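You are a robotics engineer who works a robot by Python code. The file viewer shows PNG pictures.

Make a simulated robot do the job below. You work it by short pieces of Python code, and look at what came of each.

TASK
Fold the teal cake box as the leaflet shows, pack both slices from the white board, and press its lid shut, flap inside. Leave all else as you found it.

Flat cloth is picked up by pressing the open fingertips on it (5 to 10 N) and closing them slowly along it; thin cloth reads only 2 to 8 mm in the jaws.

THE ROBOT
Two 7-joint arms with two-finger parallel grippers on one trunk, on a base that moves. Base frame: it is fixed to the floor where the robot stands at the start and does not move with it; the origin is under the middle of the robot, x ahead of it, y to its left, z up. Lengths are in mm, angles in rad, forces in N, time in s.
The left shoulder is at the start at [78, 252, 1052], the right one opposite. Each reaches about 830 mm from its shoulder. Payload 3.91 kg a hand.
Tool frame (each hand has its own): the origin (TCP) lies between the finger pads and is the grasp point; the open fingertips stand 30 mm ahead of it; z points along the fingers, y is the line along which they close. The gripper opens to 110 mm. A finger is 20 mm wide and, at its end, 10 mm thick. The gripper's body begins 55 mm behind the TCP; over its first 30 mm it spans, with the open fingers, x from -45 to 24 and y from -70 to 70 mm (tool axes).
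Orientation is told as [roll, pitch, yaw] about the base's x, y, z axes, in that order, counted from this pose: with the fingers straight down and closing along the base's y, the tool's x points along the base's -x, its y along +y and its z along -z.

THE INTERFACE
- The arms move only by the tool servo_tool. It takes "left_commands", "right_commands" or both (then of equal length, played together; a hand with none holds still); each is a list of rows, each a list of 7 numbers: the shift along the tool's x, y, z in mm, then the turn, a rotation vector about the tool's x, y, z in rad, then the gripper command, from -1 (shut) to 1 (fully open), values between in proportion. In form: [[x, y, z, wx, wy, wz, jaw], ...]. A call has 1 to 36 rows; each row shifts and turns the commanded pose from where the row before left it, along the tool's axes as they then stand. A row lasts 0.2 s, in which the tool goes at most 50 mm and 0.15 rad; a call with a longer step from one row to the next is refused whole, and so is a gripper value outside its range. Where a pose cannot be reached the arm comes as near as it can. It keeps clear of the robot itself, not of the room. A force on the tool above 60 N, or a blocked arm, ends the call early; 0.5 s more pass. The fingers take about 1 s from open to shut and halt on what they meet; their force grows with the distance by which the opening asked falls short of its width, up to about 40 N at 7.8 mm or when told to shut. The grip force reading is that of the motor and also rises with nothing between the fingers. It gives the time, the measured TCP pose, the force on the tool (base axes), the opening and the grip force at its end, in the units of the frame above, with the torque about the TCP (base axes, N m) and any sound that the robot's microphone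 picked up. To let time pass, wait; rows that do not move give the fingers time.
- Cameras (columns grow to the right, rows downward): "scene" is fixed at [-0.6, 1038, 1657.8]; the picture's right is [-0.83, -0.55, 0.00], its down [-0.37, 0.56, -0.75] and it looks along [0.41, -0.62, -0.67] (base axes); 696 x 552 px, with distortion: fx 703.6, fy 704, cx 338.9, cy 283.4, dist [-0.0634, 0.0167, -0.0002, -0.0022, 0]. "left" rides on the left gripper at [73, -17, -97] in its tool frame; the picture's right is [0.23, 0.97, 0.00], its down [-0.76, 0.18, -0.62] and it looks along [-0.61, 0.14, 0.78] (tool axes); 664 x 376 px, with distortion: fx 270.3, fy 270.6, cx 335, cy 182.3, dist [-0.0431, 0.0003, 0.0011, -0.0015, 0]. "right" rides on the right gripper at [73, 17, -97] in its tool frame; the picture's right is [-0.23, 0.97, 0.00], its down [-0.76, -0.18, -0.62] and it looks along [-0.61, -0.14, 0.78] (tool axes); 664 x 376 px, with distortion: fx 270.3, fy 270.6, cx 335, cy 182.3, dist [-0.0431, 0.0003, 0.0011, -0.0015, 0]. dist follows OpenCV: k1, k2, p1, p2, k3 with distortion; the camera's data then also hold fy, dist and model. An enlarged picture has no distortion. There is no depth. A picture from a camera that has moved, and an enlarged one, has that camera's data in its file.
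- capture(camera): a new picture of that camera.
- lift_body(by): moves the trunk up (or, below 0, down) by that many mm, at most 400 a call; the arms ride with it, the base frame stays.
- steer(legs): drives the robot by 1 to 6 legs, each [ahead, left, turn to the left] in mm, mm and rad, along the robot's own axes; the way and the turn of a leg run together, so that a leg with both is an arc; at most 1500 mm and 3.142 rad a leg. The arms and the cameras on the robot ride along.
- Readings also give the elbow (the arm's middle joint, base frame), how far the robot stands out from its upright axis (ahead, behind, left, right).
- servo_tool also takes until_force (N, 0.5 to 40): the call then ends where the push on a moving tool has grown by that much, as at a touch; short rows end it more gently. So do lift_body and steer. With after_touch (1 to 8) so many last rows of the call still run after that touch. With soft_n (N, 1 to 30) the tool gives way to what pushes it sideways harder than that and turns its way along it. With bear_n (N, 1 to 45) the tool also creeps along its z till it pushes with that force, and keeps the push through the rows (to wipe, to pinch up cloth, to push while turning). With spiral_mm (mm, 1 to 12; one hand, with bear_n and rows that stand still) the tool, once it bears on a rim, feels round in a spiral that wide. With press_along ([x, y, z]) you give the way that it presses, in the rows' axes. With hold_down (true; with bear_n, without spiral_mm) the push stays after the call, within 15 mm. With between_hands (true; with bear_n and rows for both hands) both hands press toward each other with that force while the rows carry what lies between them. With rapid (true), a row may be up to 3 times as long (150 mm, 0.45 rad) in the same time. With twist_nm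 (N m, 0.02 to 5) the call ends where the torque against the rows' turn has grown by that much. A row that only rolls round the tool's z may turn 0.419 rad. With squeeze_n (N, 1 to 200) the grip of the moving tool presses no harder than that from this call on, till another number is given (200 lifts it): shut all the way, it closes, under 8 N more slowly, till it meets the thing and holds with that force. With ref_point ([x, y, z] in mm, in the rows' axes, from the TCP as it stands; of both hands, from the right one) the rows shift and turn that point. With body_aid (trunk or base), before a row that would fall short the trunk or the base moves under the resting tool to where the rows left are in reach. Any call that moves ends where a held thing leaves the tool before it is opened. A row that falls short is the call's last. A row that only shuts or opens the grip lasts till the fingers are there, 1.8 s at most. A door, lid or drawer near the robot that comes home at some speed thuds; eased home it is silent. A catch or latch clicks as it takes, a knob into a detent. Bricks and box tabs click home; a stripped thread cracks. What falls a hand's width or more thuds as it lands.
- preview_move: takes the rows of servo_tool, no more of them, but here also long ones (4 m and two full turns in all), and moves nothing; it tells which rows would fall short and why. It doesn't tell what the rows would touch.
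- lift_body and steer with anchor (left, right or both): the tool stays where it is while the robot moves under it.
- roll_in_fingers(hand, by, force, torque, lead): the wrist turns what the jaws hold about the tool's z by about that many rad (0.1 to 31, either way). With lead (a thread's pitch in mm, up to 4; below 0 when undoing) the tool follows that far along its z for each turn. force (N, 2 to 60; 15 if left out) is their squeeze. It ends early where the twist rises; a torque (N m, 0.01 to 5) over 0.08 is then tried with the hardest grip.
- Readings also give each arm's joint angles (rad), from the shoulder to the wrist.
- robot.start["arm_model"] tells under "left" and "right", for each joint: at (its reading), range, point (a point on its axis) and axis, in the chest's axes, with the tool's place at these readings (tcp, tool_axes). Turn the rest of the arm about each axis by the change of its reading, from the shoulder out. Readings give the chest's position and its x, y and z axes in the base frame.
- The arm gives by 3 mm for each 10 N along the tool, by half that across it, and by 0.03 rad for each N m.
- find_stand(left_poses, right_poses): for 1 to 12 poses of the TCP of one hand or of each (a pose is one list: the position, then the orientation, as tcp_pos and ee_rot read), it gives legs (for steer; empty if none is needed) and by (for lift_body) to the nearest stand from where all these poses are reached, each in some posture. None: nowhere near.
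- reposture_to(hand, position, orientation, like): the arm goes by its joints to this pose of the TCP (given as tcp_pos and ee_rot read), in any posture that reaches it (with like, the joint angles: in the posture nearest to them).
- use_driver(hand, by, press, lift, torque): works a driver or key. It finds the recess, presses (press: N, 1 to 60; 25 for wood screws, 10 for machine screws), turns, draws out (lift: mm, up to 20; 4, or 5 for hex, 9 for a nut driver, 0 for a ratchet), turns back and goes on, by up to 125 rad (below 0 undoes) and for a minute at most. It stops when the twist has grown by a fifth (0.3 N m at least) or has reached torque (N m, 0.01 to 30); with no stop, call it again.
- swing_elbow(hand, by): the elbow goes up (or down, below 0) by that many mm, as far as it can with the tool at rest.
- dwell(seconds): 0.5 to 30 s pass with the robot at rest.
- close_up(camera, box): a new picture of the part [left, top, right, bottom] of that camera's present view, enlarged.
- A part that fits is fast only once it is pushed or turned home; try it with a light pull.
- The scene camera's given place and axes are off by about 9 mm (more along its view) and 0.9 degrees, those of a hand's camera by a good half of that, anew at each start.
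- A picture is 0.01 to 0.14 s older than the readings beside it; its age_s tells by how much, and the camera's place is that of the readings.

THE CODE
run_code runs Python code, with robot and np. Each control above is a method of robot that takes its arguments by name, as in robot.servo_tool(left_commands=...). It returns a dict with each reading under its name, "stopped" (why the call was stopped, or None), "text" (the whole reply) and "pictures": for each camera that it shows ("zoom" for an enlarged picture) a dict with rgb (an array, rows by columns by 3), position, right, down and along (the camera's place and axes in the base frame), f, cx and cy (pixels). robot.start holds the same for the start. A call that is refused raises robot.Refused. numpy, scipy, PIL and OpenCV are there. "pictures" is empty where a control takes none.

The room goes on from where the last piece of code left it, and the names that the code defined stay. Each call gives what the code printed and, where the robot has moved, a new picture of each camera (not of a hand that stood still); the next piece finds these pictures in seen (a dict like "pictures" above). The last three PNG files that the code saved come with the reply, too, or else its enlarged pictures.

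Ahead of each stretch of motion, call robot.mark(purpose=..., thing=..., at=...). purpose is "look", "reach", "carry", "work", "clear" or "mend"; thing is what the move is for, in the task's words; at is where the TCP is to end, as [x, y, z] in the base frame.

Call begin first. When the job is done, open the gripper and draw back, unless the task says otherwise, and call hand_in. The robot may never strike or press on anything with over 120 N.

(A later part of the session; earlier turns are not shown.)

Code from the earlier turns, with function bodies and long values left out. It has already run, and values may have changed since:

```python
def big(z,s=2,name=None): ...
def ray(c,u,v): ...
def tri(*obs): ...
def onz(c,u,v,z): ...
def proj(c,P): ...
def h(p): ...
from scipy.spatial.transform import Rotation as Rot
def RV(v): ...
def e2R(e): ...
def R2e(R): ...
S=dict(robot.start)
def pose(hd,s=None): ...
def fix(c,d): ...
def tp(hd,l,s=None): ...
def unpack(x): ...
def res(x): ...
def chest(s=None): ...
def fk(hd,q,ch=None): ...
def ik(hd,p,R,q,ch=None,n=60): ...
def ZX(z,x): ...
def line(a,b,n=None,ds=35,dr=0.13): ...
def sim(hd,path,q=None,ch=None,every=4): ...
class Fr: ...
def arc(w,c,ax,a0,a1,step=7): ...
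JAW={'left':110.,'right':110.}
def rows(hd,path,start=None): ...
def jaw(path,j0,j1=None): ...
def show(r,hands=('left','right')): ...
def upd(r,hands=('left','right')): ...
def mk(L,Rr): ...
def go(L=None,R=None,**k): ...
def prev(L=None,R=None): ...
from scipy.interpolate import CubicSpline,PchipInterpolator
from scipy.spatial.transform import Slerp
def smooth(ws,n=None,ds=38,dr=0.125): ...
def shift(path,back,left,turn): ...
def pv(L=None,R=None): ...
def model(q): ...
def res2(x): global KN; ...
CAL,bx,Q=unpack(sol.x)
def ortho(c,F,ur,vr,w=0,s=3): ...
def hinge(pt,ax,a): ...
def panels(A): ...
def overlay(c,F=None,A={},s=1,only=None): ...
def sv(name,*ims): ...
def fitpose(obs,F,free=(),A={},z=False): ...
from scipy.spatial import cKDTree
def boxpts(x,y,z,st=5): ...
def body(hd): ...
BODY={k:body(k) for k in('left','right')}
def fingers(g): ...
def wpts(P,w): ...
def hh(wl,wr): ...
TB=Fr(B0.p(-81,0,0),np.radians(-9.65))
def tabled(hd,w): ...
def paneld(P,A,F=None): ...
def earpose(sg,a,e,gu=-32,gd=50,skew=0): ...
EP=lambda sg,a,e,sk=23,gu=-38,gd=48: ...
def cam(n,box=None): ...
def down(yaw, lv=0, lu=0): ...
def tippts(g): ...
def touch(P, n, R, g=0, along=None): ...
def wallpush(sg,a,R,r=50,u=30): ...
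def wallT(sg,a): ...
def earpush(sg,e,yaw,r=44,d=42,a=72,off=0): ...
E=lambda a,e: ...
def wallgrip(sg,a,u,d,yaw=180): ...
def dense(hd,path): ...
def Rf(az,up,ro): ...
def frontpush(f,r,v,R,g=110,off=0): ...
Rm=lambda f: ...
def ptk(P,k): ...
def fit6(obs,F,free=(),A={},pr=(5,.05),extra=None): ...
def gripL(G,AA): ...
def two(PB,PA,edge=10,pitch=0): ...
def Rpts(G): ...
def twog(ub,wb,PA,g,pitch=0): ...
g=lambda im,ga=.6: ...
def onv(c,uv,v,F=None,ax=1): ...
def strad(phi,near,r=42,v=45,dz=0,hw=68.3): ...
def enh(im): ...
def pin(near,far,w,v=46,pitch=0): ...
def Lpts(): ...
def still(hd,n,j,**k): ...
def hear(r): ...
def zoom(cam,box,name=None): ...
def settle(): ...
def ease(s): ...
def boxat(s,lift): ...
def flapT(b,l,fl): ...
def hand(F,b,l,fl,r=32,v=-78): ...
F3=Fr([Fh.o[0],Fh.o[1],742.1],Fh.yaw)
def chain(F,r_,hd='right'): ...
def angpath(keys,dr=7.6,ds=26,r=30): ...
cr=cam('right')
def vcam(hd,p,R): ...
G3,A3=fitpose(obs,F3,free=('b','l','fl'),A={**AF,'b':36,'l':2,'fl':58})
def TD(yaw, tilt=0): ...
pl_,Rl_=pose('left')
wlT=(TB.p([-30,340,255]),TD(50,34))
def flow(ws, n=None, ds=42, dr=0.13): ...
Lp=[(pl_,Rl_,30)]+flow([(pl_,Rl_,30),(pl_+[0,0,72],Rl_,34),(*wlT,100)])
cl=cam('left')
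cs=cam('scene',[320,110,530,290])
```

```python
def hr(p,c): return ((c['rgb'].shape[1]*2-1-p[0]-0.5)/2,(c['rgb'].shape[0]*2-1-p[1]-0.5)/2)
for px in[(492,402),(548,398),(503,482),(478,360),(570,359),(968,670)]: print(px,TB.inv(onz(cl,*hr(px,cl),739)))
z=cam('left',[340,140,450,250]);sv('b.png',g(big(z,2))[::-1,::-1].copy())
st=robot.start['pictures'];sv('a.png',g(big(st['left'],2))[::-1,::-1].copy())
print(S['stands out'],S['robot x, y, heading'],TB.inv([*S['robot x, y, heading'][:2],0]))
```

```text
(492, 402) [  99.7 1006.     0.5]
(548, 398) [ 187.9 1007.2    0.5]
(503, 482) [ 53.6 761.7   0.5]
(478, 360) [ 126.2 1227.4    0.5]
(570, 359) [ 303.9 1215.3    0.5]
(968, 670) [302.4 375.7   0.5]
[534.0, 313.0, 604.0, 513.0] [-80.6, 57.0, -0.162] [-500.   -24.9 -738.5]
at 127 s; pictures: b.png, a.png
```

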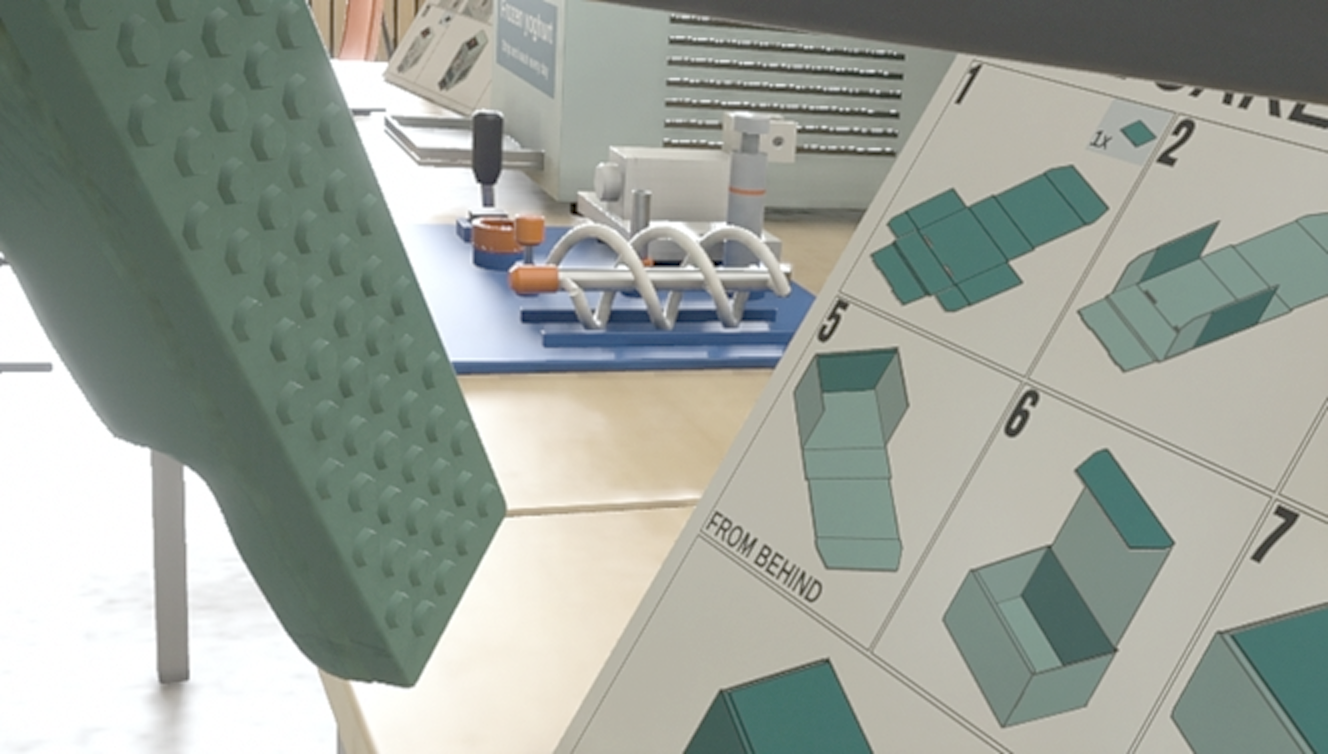

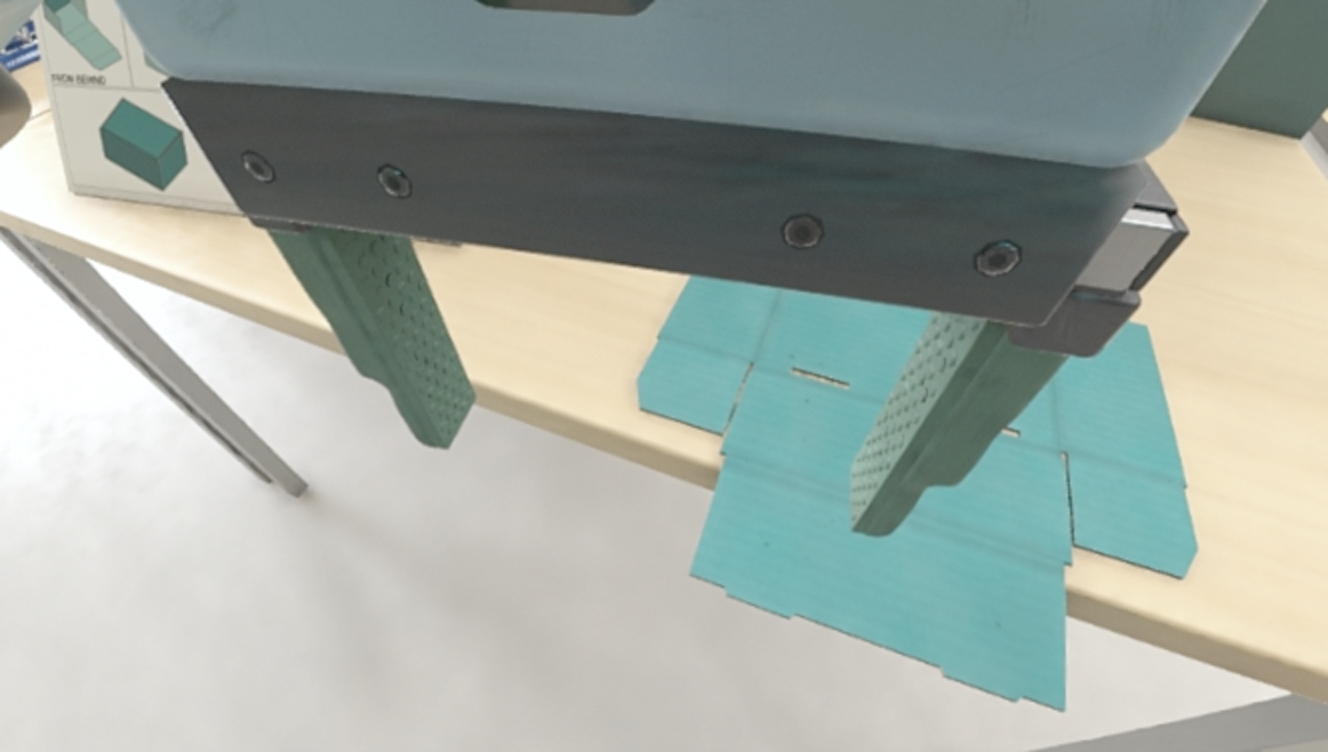

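```python
cs=cam('scene')
for px in[(33,431),(115,488),(281,325),(0,275),(0,400),(0,551)]: P=onz(cs,*px,739);print(px,P.round(),TB.inv(P).round())
print(proj(cs,[[850,790,745]]))
z=cam('scene',[0,360,150,500]);sv('a.png',big(z,2))
sv('b.png',g(big(st['right'],2))[::-1,::-1].copy())
sv('c.png',big(st['scene'],2))
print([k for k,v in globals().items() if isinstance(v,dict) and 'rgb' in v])
```

```text
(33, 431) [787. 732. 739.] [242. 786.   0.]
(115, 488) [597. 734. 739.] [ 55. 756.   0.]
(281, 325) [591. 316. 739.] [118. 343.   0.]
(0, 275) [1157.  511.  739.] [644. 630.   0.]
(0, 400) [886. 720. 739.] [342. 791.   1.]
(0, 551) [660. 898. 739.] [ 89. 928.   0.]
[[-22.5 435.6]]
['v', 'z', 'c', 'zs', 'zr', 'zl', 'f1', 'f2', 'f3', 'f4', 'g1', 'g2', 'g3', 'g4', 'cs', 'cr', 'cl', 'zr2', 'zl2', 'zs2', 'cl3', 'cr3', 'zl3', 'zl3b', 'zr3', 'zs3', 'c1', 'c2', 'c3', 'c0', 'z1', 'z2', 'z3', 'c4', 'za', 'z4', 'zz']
at 127 s; pictures: a.png, b.png, c.png
```

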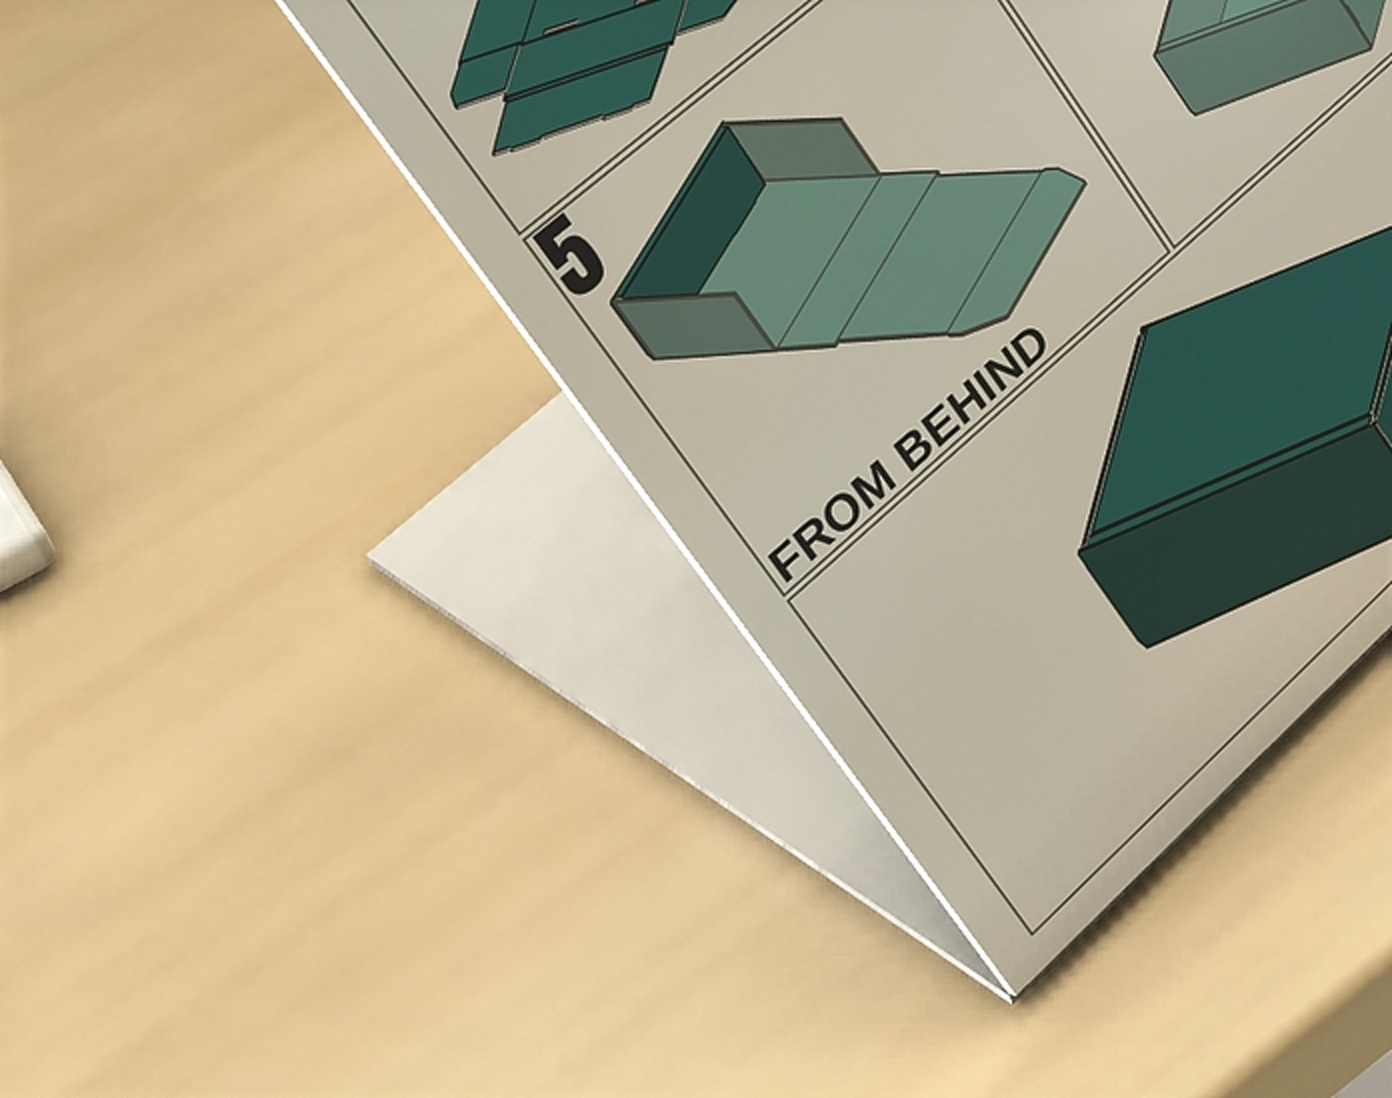

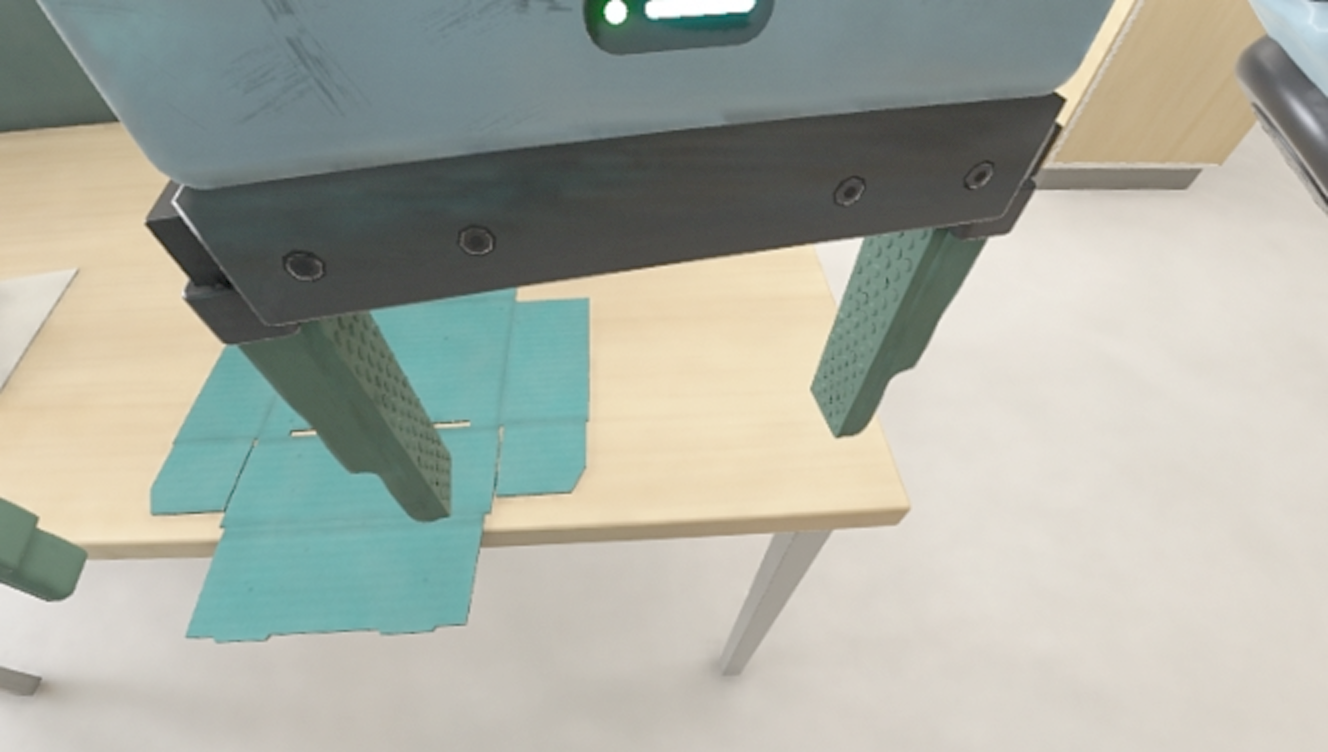

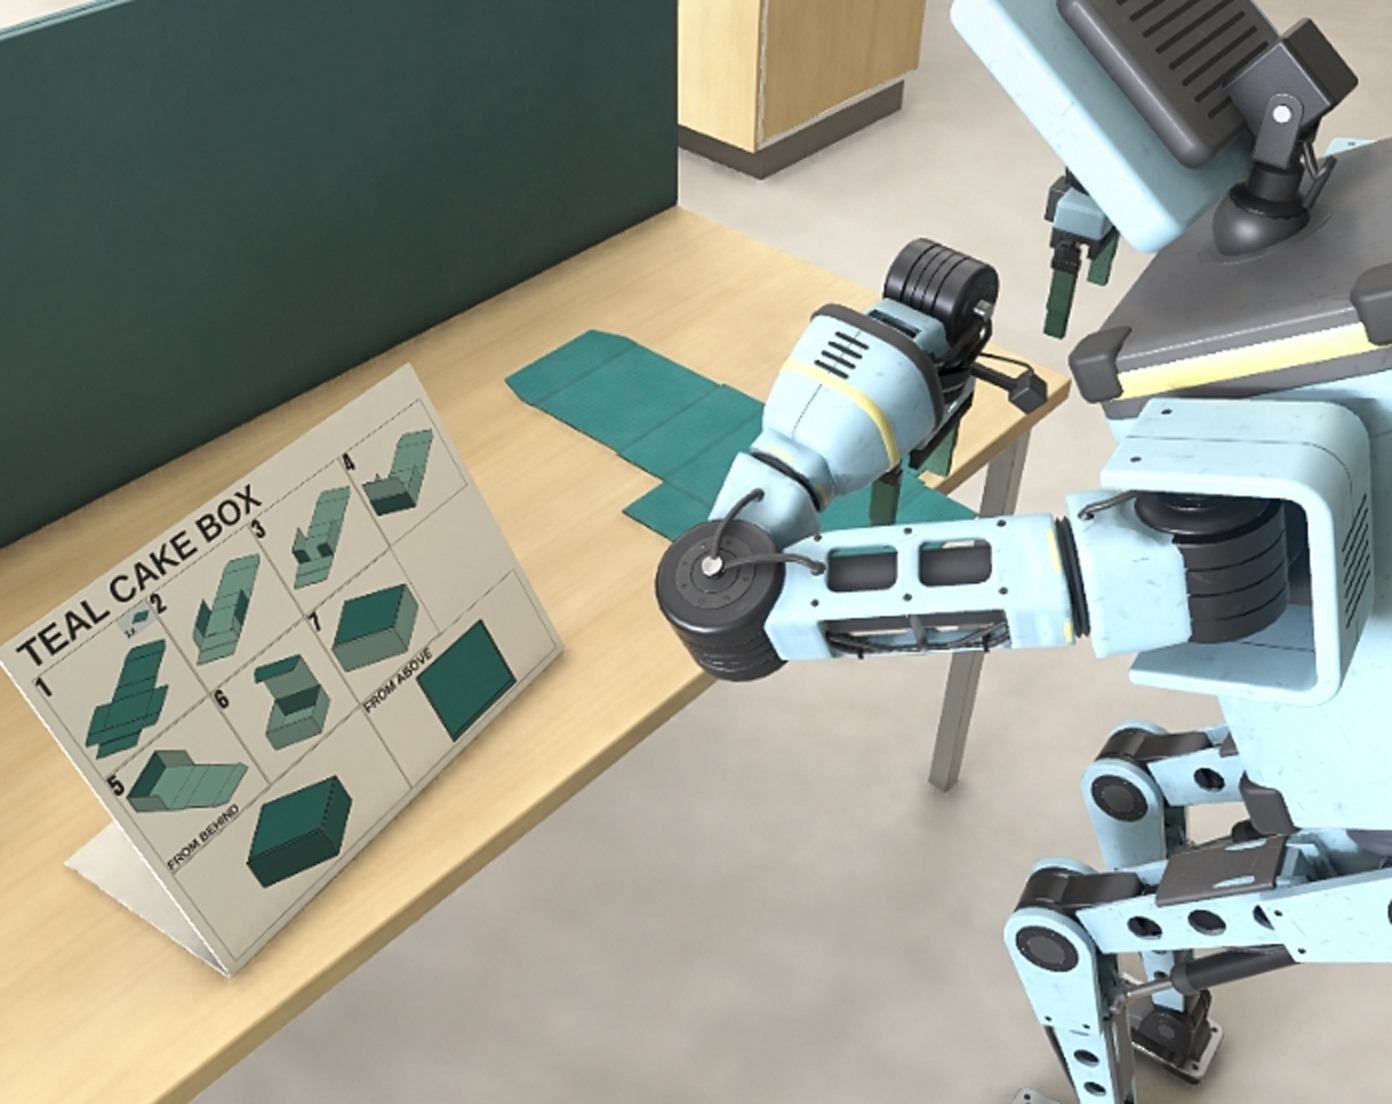

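```python
print(TB.inv(onz(z,*h((54,560)),739)))
pl_,Rl_=pose('left');d=TB.R[:,1]*570
c0=vcam('left',pl_+d,Rl_);print(TB.inv(c0['position']),proj(c0,[TB.p([290,830,0]),TB.p([500,830,0]),TB.p([290,990,0]),TB.p([500,990,50])]).round().tolist())
robot.mark(purpose='reach',thing='cake slices on the white board',at=[float(x) for x in pl_+d])
r=hear(upd(robot.steer(legs=[[0,570,0]])));settle()
print(S['robot x, y, heading'],TB.inv([*S['robot x, y, heading'][:2],0]))
cl=cam('left');sv('b.png',g(big(cl,2))[::-1,::-1].copy())
```

```text
[290.1 831.5   0.5]
[-90.7 810.4 298.1] [[93.0, -37.0], [42.0, 27.0], [206.0, 54.0], [133.0, 106.0]]
t 132.6 stopped None {}
  left [536.2, 901.2, 997.0] box [ 16.7 913.6 254.9] F [-0.1, 0.3, -0.7] T [0.03, -0.01, 0.01] w 100.0 0.1 q [2.51, 1.11, -1.64, 2.21, -1.86, 1.89, -1.29] el [337.7, 1113.4, 1110.5]
  right [450.2, 389.2, 915.7] box [-20.7 395.7 173.6] F [0.1, -0.5, -0.1] T [-0.01, 0.0, 0.01] w 34.4 0.0 q [0.99, 0.66, -0.99, 2.5, -0.7, -1.4, 0.4] el [141.0, 158.3, 806.9]
[11.7, 625.8, -0.165] [-504.4  551.3 -738.5]
at 133 s; pictures: scene, right, left, b.png
```

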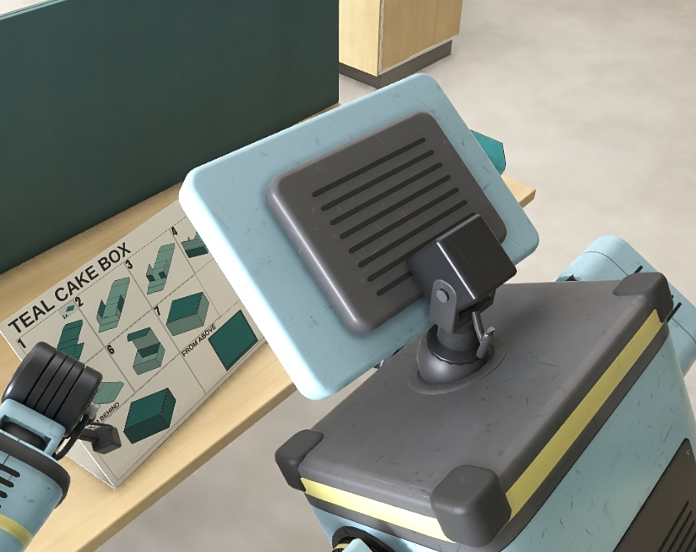

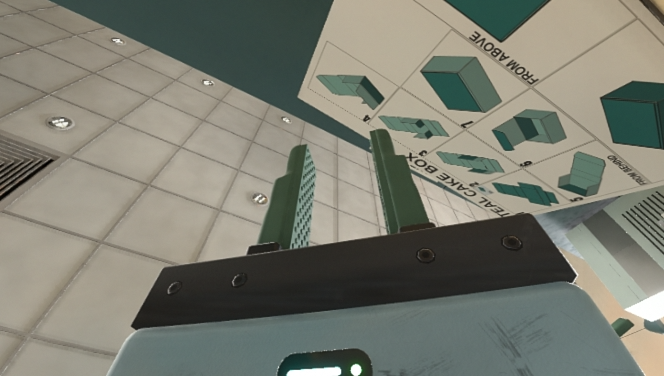

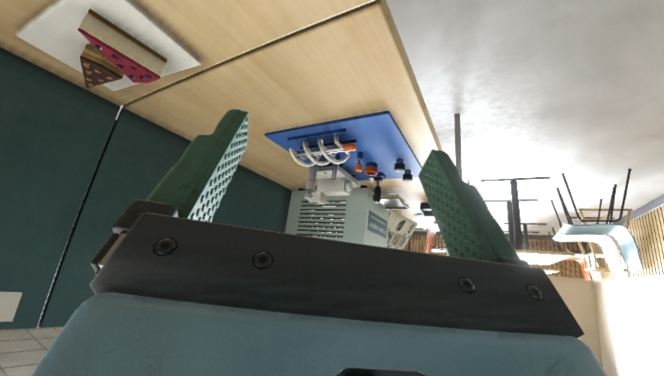

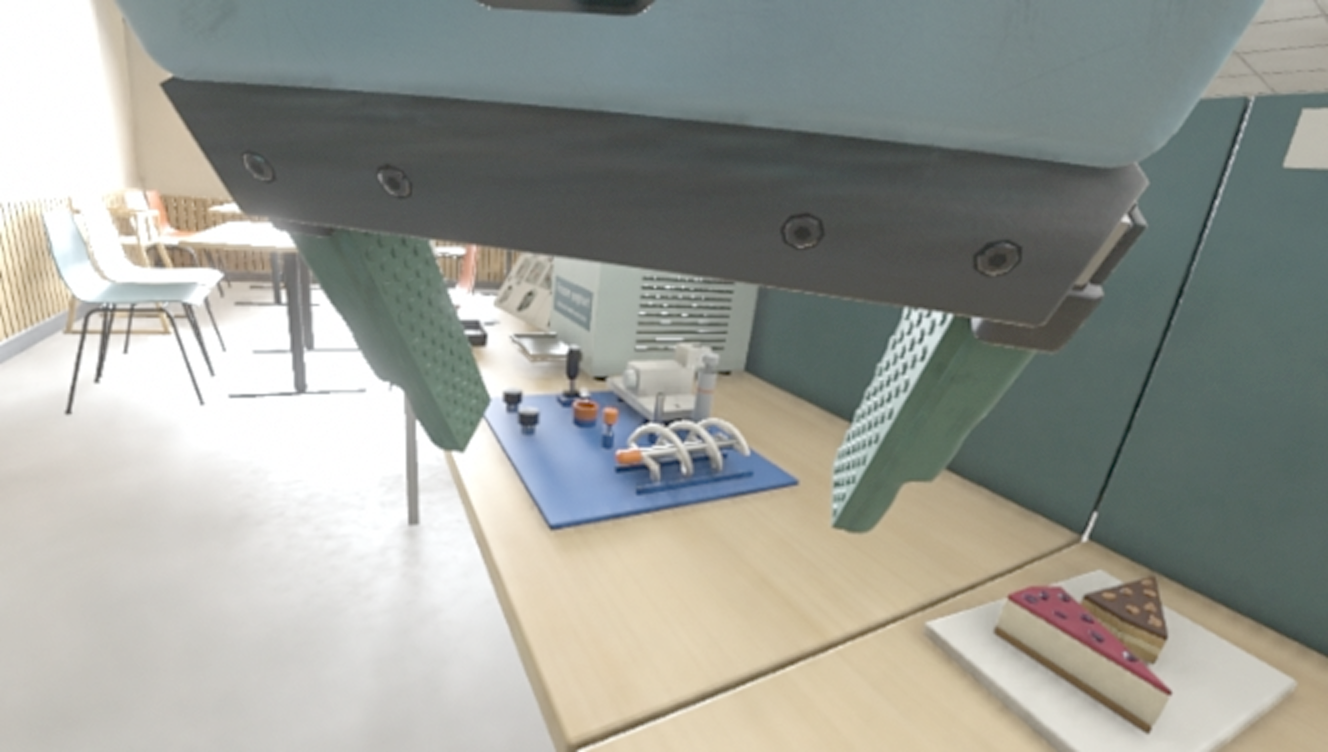

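```python
zA=cam('left',[0,0,212,120]);sv('a.png',big(zA,2)[::-1,::-1].copy());clA=cl
for nm,px,zz_ in[('board',(926,622),749),('board',(1099,570),749),('board',(1297,682),749),('berry bot',(994,633),749),('berry tip bot',(1148,733),749),('choc bot',(1152,664),749),('table',(575,748),739),('seam',(1084,541),739)]:
    print(nm,TB.inv(onz(cl,*hr(px,cl),zz_)))
```

```text
board [299.6 990.6  10.5]
board [548.7 961.6  10.5]
board [534.4 806.4  10.5]
berry bot [343.4 957.8  10.5]
berry tip bot [349.8 851.6  10.5]
choc bot [435.6 877.9  10.5]
table [   6.7 1012.8    0.5]
seam [ 623.6 1003.5    0.5]
at 133 s; pictures: a.png
```

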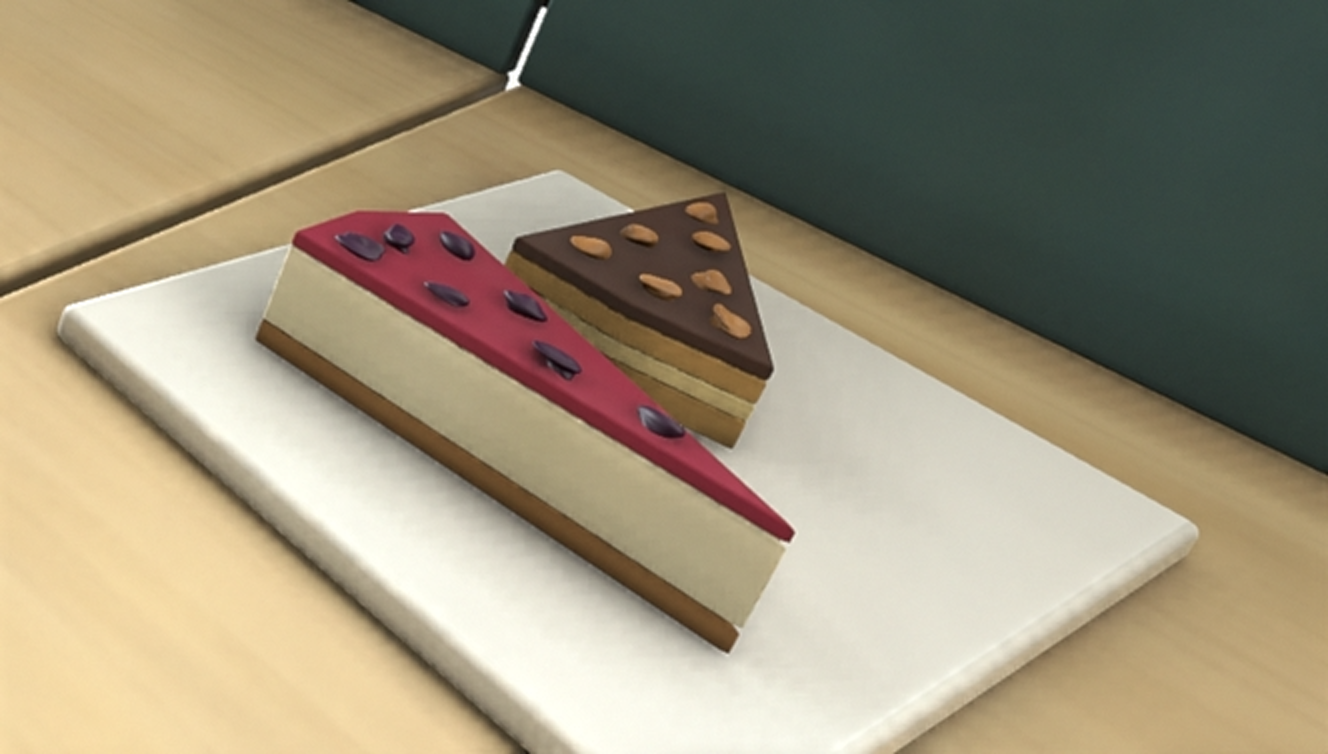

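```python
def vert(c,pb,pt,zb):
    P=onz(c,*hr(pb,c),zb);o,d=ray(c,*hr(pt,c));s=((P-o)[:2]@d[:2])/(d[:2]@d[:2]);Q=o+s*d;return TB.inv(P),Q[2]-zb,np.linalg.norm((Q-P)[:2])
print('board',vert(zA,(57,333),(66,307),739),vert(zA,(1188,553),(1198,528),739))
ZB=749
print(vert(zA,(256,339),(294,236),ZB),vert(zA,(729,653),(795,532),ZB),vert(zA,(733,447),(773,370),ZB))
for nm,pts,H in[('berry',[(294,236),(356,211),(444,214),(795,532)],42),('choc',[(773,370),(625,303),(513,239),(724,194)],34)]:
    Q=np.array([TB.inv(onz(zA,*hr(p,zA),ZB+H)) for p in pts]);print(nm,Q.round(1).tolist(),np.linalg.norm(Q[:3]-Q[3],axis=1),np.linalg.norm(Q[0]-Q[2]))
```

```text
board (array([299.3, 991.3,   0.5]), np.float64(9.669216671278946), np.float64(0.09919468579399549)) (array([538.8, 806.2,   0.5]), np.float64(8.145162230503502), np.float64(0.8790749428834584))
(array([343.4, 959.3,  10.5]), np.float64(36.54911655016656), np.float64(0.305520628153694)) (array([349.1, 851.3,  10.5]), np.float64(37.27433130748773), np.float64(0.10254430590531387)) (array([437.4, 877.6,  10.5]), np.float64(27.077542139684738), np.float64(0.037436015546517744))
berry [[333.8, 956.2, 52.5], [365.3, 955.2, 52.5], [391.6, 943.7, 52.5], [340.8, 850.6, 52.5]] [105.9 107.5 106.1] 59.107722807094035
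choc [[423.3, 875.8, 44.5], [414.9, 905.5, 44.5], [415.5, 933.2, 44.5], [518.2, 915.5, 44.5]] [102.9 103.8 104.2] 57.99157455562242
at 133 s; pictures: none, as the robot has not moved
```

```python
SL={}
for nm,pts,H in[('berry',[(294,236),(356,211),(444,214),(795,532)],37),('choc',[(773,370),(625,303),(513,239),(724,194)],27.2)]:
    Q=np.array([onz(zA,*hr(p,zA),ZB+H) for p in pts]);ax=(Q[0]+Q[2])/2-Q[3];ax/=np.linalg.norm(ax)
    SL[nm]=dict(Q=Q,ax=ax,H=H);print(nm,TB.inv(Q).round(1).tolist(),np.linalg.norm(Q[:3]-Q[3],axis=1),np.linalg.norm(Q[0]-Q[2]),np.degrees(np.arctan2(ax[1],ax[0])-TB.yaw),TB.inv(Q[3]+ax*61))
s0=fix(st['scene'],CAL['scene'])
def ony(c,px,y):o,d=ray(c,*h(px));return o+d*(y-o[1])/d[1]
for nm,px,ys in[('Lknee front',(1006,935),(120,160,200)),('Rknee front',(1080,785),(-60,-100)),('chest top L',(1070,355),(100,150)),('head',(1150,250),(100,150)),('Lfoot',(1015,1098),(100,150))]:
    print(nm,[ony(s0,px,y).round().tolist() for y in ys])
p,e=tri((s0,*h((410,363))),(cr,298,97)) if False else (None,None)
cr=cam('right');p,e=tri((s0,*h((410,363))),(cr,298,97));print('leaflet top right',TB.inv(p),e)
pb=SL['berry']['Q'][3]+SL['berry']['ax']*61;pb[2]=781;pc=SL['choc']['Q'][3]+SL['choc']['ax']*61;pc[2]=781
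for kw in[dict(left_poses=[[*pb,*R2e(TD(78))]]),dict(right_poses=[[*pc,*R2e(TD(6))]]),dict(left_poses=[[*pc,*R2e(TD(6))]])]:
    kw={k:[[float(x) for x in v[0]]] for k,v in kw.items()};print(robot.find_stand(**kw)['text'][:400])
for hd in('left','right'):print(TB.inv(fk(hd,S[hd+'_joint angles'])[2]).round().tolist())
```

```text
berry [[342.5, 959.3, 47.5], [374.6, 958.2, 47.5], [401.4, 946.5, 47.5], [349.6, 851.4, 47.5]] [108.1 109.7 108.2] 60.31202204298775 77.5709484639523 [362.7 911.   47.5]
choc [[437.1, 877.6, 37.7], [428.5, 908.1, 37.7], [429.1, 936.6, 37.7], [534.6, 918.4, 37.7]] [105.6 106.6 107. ] 59.54776271238934 186.37367837674503 [474.  911.7  37.7]
Lknee front [[164.0, 120.0, 366.0], [157.0, 160.0, 422.0], [150.0, 200.0, 478.0]]
Rknee front [[161.0, -60.0, 436.0], [167.0, -100.0, 392.0]]
chest top L [[239.0, 100.0, 1070.0], [227.0, 150.0, 1102.0]]
head [[198.0, 100.0, 1174.0], [188.0, 150.0, 1201.0]]
Lfoot [[101.0, 100.0, 34.0], [96.0, 150.0, 120.0]]
leaflet top right [261.3 367.6 264.9] [1.3011825231652696, 1.3011825231652896]
legs: [[300.0, 0.0, 0.0]]
by: 0.0
legs: [[300.0, 150.0, 0.0], [0.0, 0.0, 1.047]]
by: 0.0
legs: [[375.0, 75.0, 0.0]]
by: -100.0
[[-427.0, 733.0, 313.0], [-427.0, 803.0, 313.0], [-386.0, 893.0, 329.0], [-266.0, 1089.0, 374.0], [-196.0, 1016.0, 393.0], [-102.0, 831.0, 416.0], [-82.0, 855.0, 370.0]]
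[[-425.0, 369.0, 314.0], [-424.0, 299.0, 314.0], [-392.0, 238.0, 241.0], [-297.0, 115.0, 65.0], [-258.0, 207.0, 88.0], [-223.0, 393.0, 177.0], [-168.0, 393.0, 177.0]]
at 133 s; pictures: scene
```

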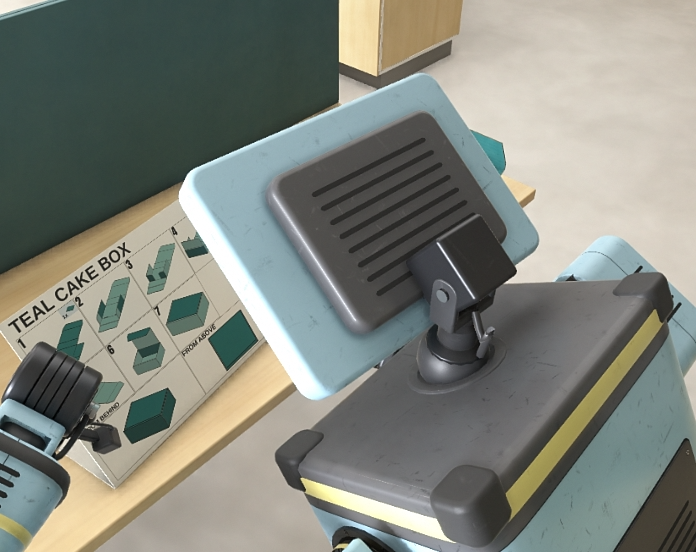

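```python
aa,bb=np.meshgrid(np.linspace(0,1,60),np.linspace(0,1,45))
LF=np.array([118,343,0.])+aa.reshape(-1,1)*np.array([-63,415,0.])+bb.reshape(-1,1)*np.array([143,24,265.])
LFT=cKDTree(TB.o+LF@TB.R.T)
print(proj(s0,[TB.p([198,782,265])])*2)
def leafd(hd,w,q=None,sh=np.zeros(3),ch=None):
    d=LFT.query(wpts(np.vstack([BODY[hd],fingers(w[2] if len(w)>2 else JAW[hd])]),w)+sh)[0].min()
    if q is None: return d
    P=fk(hd,q,ch)[2];pts=np.vstack([np.linspace(P[1],P[3],10),np.linspace(P[3],P[5],12)])+sh
    return round(d),round(LFT.query(pts)[0].min()-60)
def wristpath(w0,w1,n=6):
    a=w0[0]-w0[1][:,2]*190;b=w1[0]-w1[1][:,2]*190;s=Slerp([0,1],Rot.from_matrix([w0[1],w1[1]]))
    return [(a+(b-a)*x+s(x).as_matrix()[:,2]*190,s(x).as_matrix(),w0[2]+(w1[2]-w0[2])*x) for x in np.linspace(0,1,n)]
pl_,Rl_=pose('left');pr_,Rr_=pose('right');bs=TB.inv([*S['robot x, y, heading'][:2],738.5])
wR=(TB.p(bs+[385,-250,190]),TD(6),85)
wL=(TB.p([120,885,240]),TD(77.5),75)
Rp=flow(wristpath((pr_,Rr_,34),wR));Lp=flow([(pl_,Rl_,100),wL],n=len(Rp))
ql=sim('left',Lp);qr=sim('right',Rp,every=2);print(pv(Lp,Rp))
print([round(leafd('left',w)) for w in Lp],[round(leafd('right',w)) for w in Rp])
for s in(0,50,100,150,210):print(s,leafd('left',wL,ql,TB.R[:,0]*s),leafd('right',wR,qr,TB.R[:,0]*s))
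for s in(200,300,400,500,600):print(s,leafd('right',wR,qr,TB.R@[210,s,0]))
print(leafd('right',wR,qr,TB.R@[300,600,0]))
print('machine',TB.inv(onz(clA,*hr((598,378),clA),739)),TB.inv(onz(clA,*hr((745,372),clA),739)),vert(clA,(703,420),(712,352),744),vert(clA,(570,403),(574,346),744))
```

```text
[[ -8.3 654.5]]
0 [547. 897. 995.] q 2.50 1.08 -1.64 2.14 -1.83 1.88 -1.27 el [ 346. 1108. 1114.] wr [ 473.  830. 1157.] 
4 [593. 881. 990.] q 2.45 0.97 -1.62 1.86 -1.71 1.82 -1.25 el [ 372. 1082. 1115.] wr [ 545.  832. 1167.] 
8 [638. 866. 984.] q 2.40 0.85 -1.59 1.55 -1.59 1.78 -1.26 el [ 399. 1050. 1112.] wr [ 616.  839. 1171.] 
12 [683. 850. 978.] q 2.35 0.71 -1.56 1.18 -1.48 1.76 -1.31 el [ 425. 1008. 1107.] wr [ 683.  850. 1169.] 
0 [454. 374. 908.] q 1.00 0.67 -0.93 2.51 -0.54 -1.47 0.39 el [145. 157. 808.] wr [269. 412. 930.] 
1 [456. 361. 902.] q 1.01 0.66 -0.86 2.51 -0.39 -1.55 0.37 el [151. 158. 809.] wr [278. 405. 944.] ERR 3 0.00
2 [455. 349. 896.] q 1.02 0.64 -0.78 2.51 -0.24 -1.64 0.36 el [157. 161. 809.] wr [286. 397. 961.] ERR 3 0.00
3 [452. 339. 890.] q 1.03 0.62 -0.70 2.51 -0.10 -1.74 0.34 el [162. 165. 809.] wr [293. 388. 976.] ERR 3 0.00
4 [446. 331. 887.] q 1.04 0.60 -0.63 2.51 0.03 -1.85 0.34 el [168. 169. 808.] wr [298. 380. 992.] 
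6 [429. 318. 884.] q 1.25 0.74 -0.70 2.49 0.46 -1.99 0.63 el [192. 127. 865.] wr [ 310.  363. 1025.] 
8 [405. 312. 888.] q 1.53 0.90 -0.87 2.45 0.94 -1.96 0.94 el [202.  90. 937.] wr [ 323.  348. 1055.] 
10 [378. 311. 902.] q 1.63 0.93 -0.85 2.39 1.30 -1.99 1.07 el [204.  82. 962.] wr [ 336.  331. 1087.] 
12 [349. 315. 928.] q 1.76 0.97 -0.88 2.32 1.66 -1.98 1.20 el [204.  74. 993.] wr [ 349.  315. 1118.] 
right hand would fall short: row 2, 4, 5, 6, 7, 9, 10, 11, 12, 13 (row 2: joint 4 at its end (1 is at the shoulder); short by 7.0 mm and 0.07 rad; ano
[167, 158, 149, 141, 132, 124, 116, 107, 97, 88, 80, 75, 73] [162, 158, 157, 157, 161, 167, 176, 187, 201, 218, 236, 256, 277]
0 (73, 150) (277, 334)
50 (65, 137) (234, 291)
100 (63, 136) (191, 248)
150 (80, 138) (147, 205)
210 (115, 145) (95, 156)
200 (69, 128)
300 (56, 116)
400 (43, 105)
500 (33, 96)
600 (81, 102)
(50, 26)
machine [ 302.1 1662.4    0.5] [ 633.3 1651.8    0.5] (array([ 374.8, 1428.1,    5.5]), np.float64(107.20985158197846), np.float64(1.8238074109791393)) (array([ 201.4, 1538.3,    5.5]), np.float64(90.32599704386234), np.float64(0.10483915602153444))
at 133 s; pictures: scene
```

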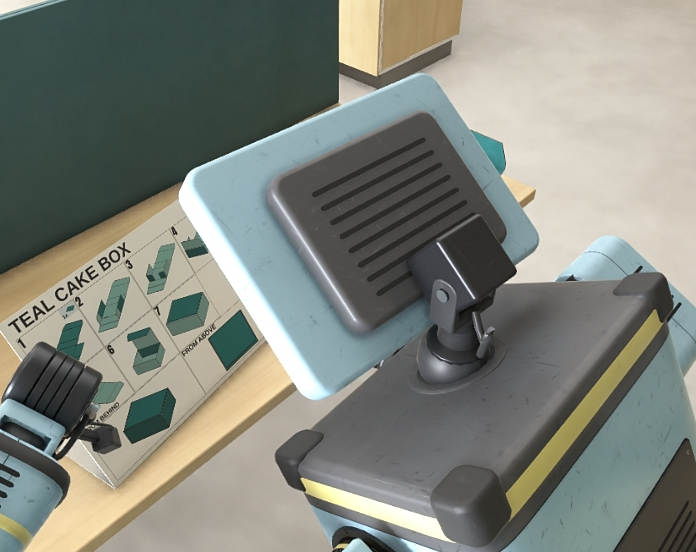

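```python
def basepose(): x,y,a=S['robot x, y, heading'];return np.array([x,y,0.]),a
def legto(n,t,hdg):
    b,a=basepose();P=TB.p([n,t,0]);P[2]=0;th=TB.yaw+np.radians(hdg)-a
    d=RV([0,0,-(a+th/2)])@(P-b)/np.sinc(th/2/np.pi);return [float(d[0]),float(d[1]),float(th)]
def ride(leg,s):
    b,a=basepose();th=leg[2]*s;b2=b+RV([0,0,a+th/2])@np.array([leg[0],leg[1],0])*s*np.sinc(th/2/np.pi);Rz=RV([0,0,th]);return Rz,b2-Rz@b
def checkleg(leg,ss=np.linspace(0,1,6)):
    for s in ss:
        Rz,t=ride(leg,s);cp,cR=chest();o=[]
        for hd in('left','right'):
            p,R=pose(hd);w=(Rz@p+t,Rz@R,S[hd+'_gripper_width']);o+=[hd,TB.inv(w[0]).round(),leafd(hd,w,S[hd+'_joint angles'],ch=(Rz@cp+t,Rz@cR)),round(min(paneld(wpts(np.vstack([BODY[hd],fingers(w[2])]),w),A3,G3).values()))]
        print('%.1f'%s,*o)
    return Rz@pose('left')[0]+t
leg=legto(-392,775,-25);print(leg);pe=checkleg(leg)
mins=min(leafd('left',(ride(leg,s)[0]@pl_+ride(leg,s)[1],ride(leg,s)[0]@Rl_,100)) for s in np.linspace(0,1,11));print(mins)
if mins>45:
    robot.mark(purpose='reach',thing='berry slice on the white board',at=[float(x) for x in pb])
    r=hear(upd(robot.steer(legs=[leg])));settle()
    print(TB.inv(basepose()[0]),np.degrees(basepose()[1]-TB.yaw),TB.inv(pose('left')[0]))
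    clB=cam('left');uv=proj(clB,np.vstack([SL[k]['Q'] for k in SL]));c_=uv.mean(0)+[0,-8];print(uv.round().tolist())
    zB=cam('left',[max(0,c_[0]-100),max(0,c_[1]-57),max(0,c_[0]-100)+200,max(0,c_[1]-57)+113]);sv('a.png',big(zB,2)[::-1,::-1].copy())
```

```text
[62.193120156819845, 244.55250114608447, -0.43975658581603516]
0.0 left [-34. 910. 258.] (176, 279) 749 right [-32. 391. 177.] (169, 314) 292
0.2 left [ 10. 916. 258.] (148, 249) 756 right [-34. 399. 177.] (168, 311) 308
0.4 left [ 55. 918. 258.] (121, 219) 761 right [-34. 406. 177.] (168, 307) 325
0.6 left [ 99. 916. 258.] (95, 190) 766 right [-35. 414. 177.] (167, 300) 333
0.8 left [143. 909. 258.] (71, 163) 769 right [-34. 421. 177.] (165, 292) 338
1.0 left [187. 900. 258.] (48, 139) 769 right [-33. 429. 177.] (164, 282) 344
48.27984661105328
t 135.4 stopped None {}
  left [753.9, 850.3, 997.3] box [238.2 883.4 255.2] F [0.0, 0.1, 0.9] T [0.01, 0.01, -0.01] w 100.0 0.1 q [2.51, 1.11, -1.64, 2.21, -1.86, 1.89, -1.29] el [667.4, 1127.1, 1111.8]
  right [455.4, 424.6, 915.7] box [-18.9 431.5 173.6] F [-0.2, 0.3, -0.8] T [0.01, 0.0, 0.0] w 34.4 0.0 q [0.99, 0.66, -0.99, 2.5, -0.7, -1.4, 0.4] el [80.5, 347.2, 804.8]
[-388.4  769.8 -738.5] -25.300425502980215 [189.4 896.6 259.2]
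[[328.0, 60.0], [314.0, 73.0], [298.0, 78.0], [244.0, 17.0], [245.0, 63.0], [267.0, 70.0], [285.0, 79.0], [250.0, 103.0]]
at 135 s; pictures: scene, right, left, a.png
```

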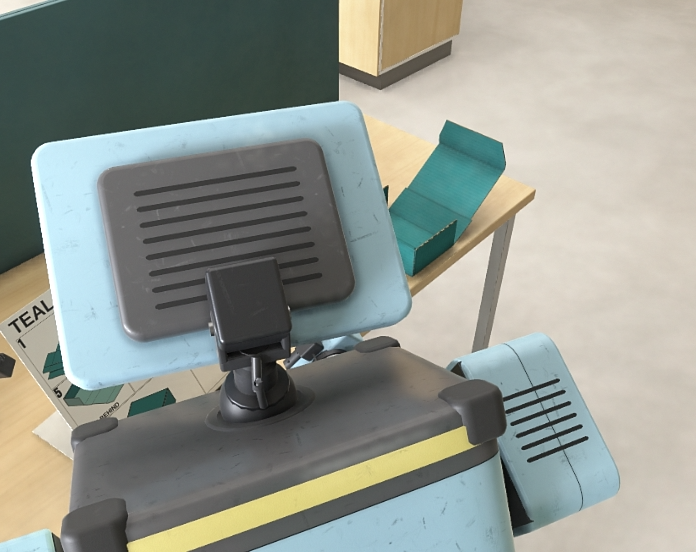

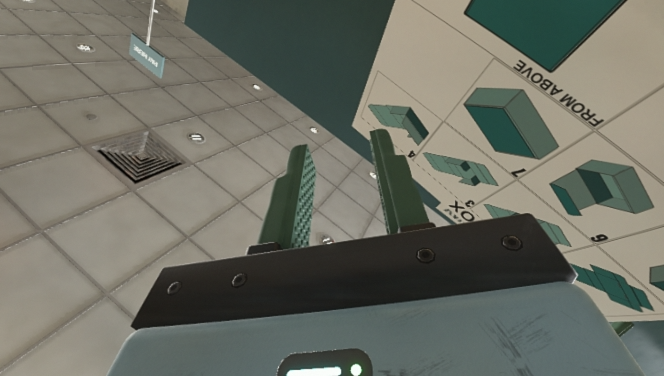

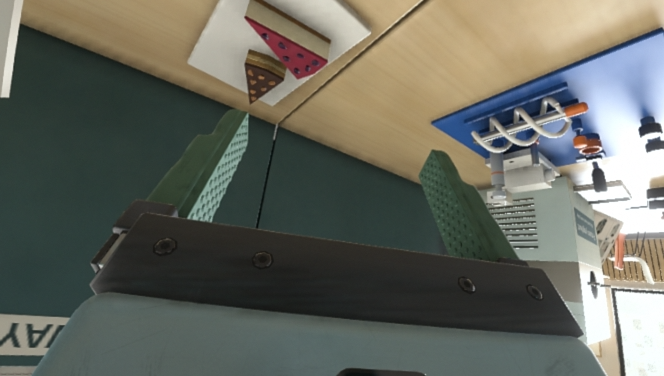

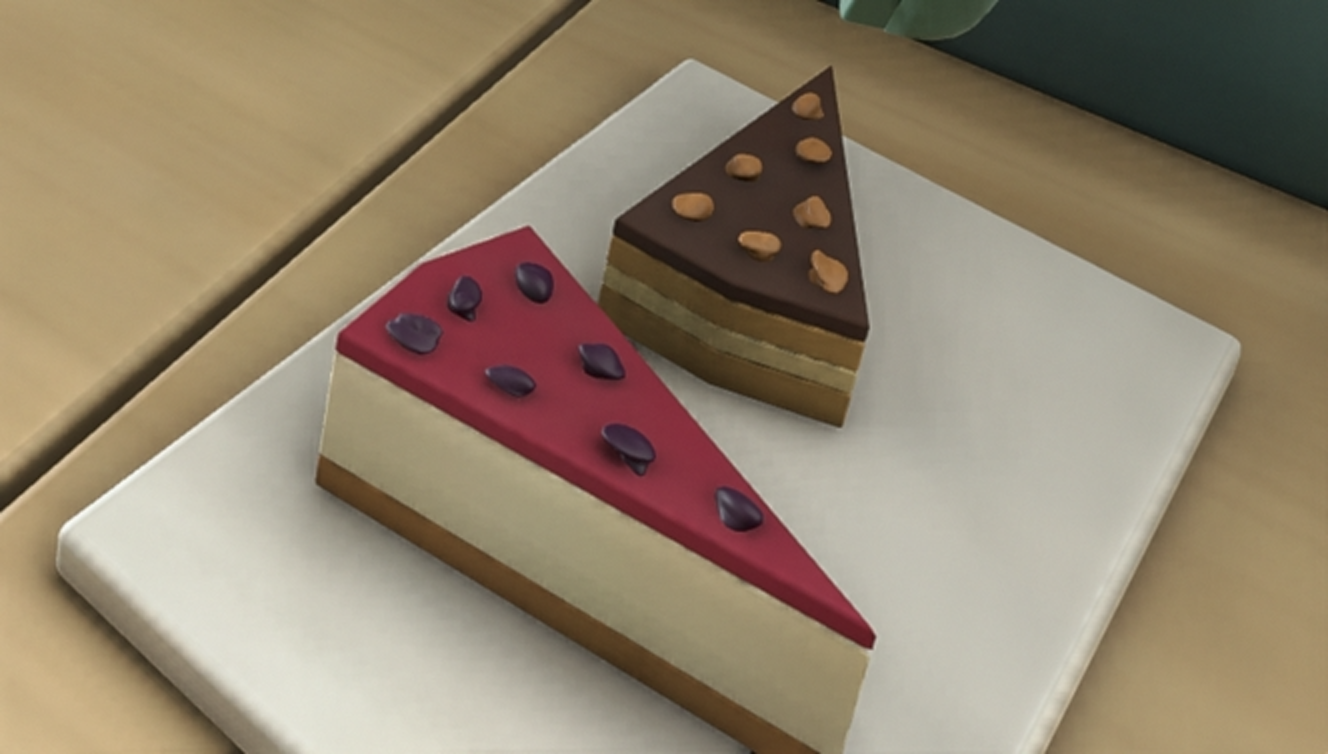

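```python
prs={'berry':[((294,236),(338,335)),((356,211),(424,262)),((444,214),(529,226)),((795,532),(876,638)),((256,339),(316,483))],
     'choc':[((773,370),(869,326)),((625,303),(732,284)),((513,239),(615,219)),((724,194),(831,66)),((733,447),(841,428))],
     'board':[((66,307),(61,531)),((557,170),(691,59)),((1198,528),(1241,342)),((57,333),(56,570))]}
for k,v in prs.items():
    for a,b in v:
        p,e=tri((zA,*hr(a,zA)),(zB,*hr(b,zB)));print(k,TB.inv(p),'z %.1f e %.1f'%(p[2],e[0]))
cs=cam('scene',[370,110,530,290]);sv('a.png',overlay(cs,F3,A3,2))
```

```text
berry [350.8 962.8  42.9] z 781.4 e 0.6
berry [381.4 960.7  44. ] z 782.5 e 0.3
berry [409.4 949.   43.5] z 782.0 e 0.3
berry [351.8 851.7  46.2] z 784.7 e 0.0
berry [347.  960.9   8.2] z 746.7 e 0.4
choc [447.6 879.1  32.6] z 771.1 e 0.1
choc [438.5 909.4  32.6] z 771.1 e 0.6
choc [442.1 940.   31.2] z 769.7 e 0.2
choc [552.4 921.7  30.3] z 768.8 e 0.1
choc [440.9 878.2   8.6] z 747.1 e 0.1
board [303.5 993.6   7.3] z 745.8 e 0.4
board [573.5 968.5   0.2] z 738.7 e 0.2
board [550.5 806.7   3.4] z 741.9 e 0.4
board [302.6 993.2  -1.9] z 736.6 e 0.4
at 135 s; pictures: a.png
```

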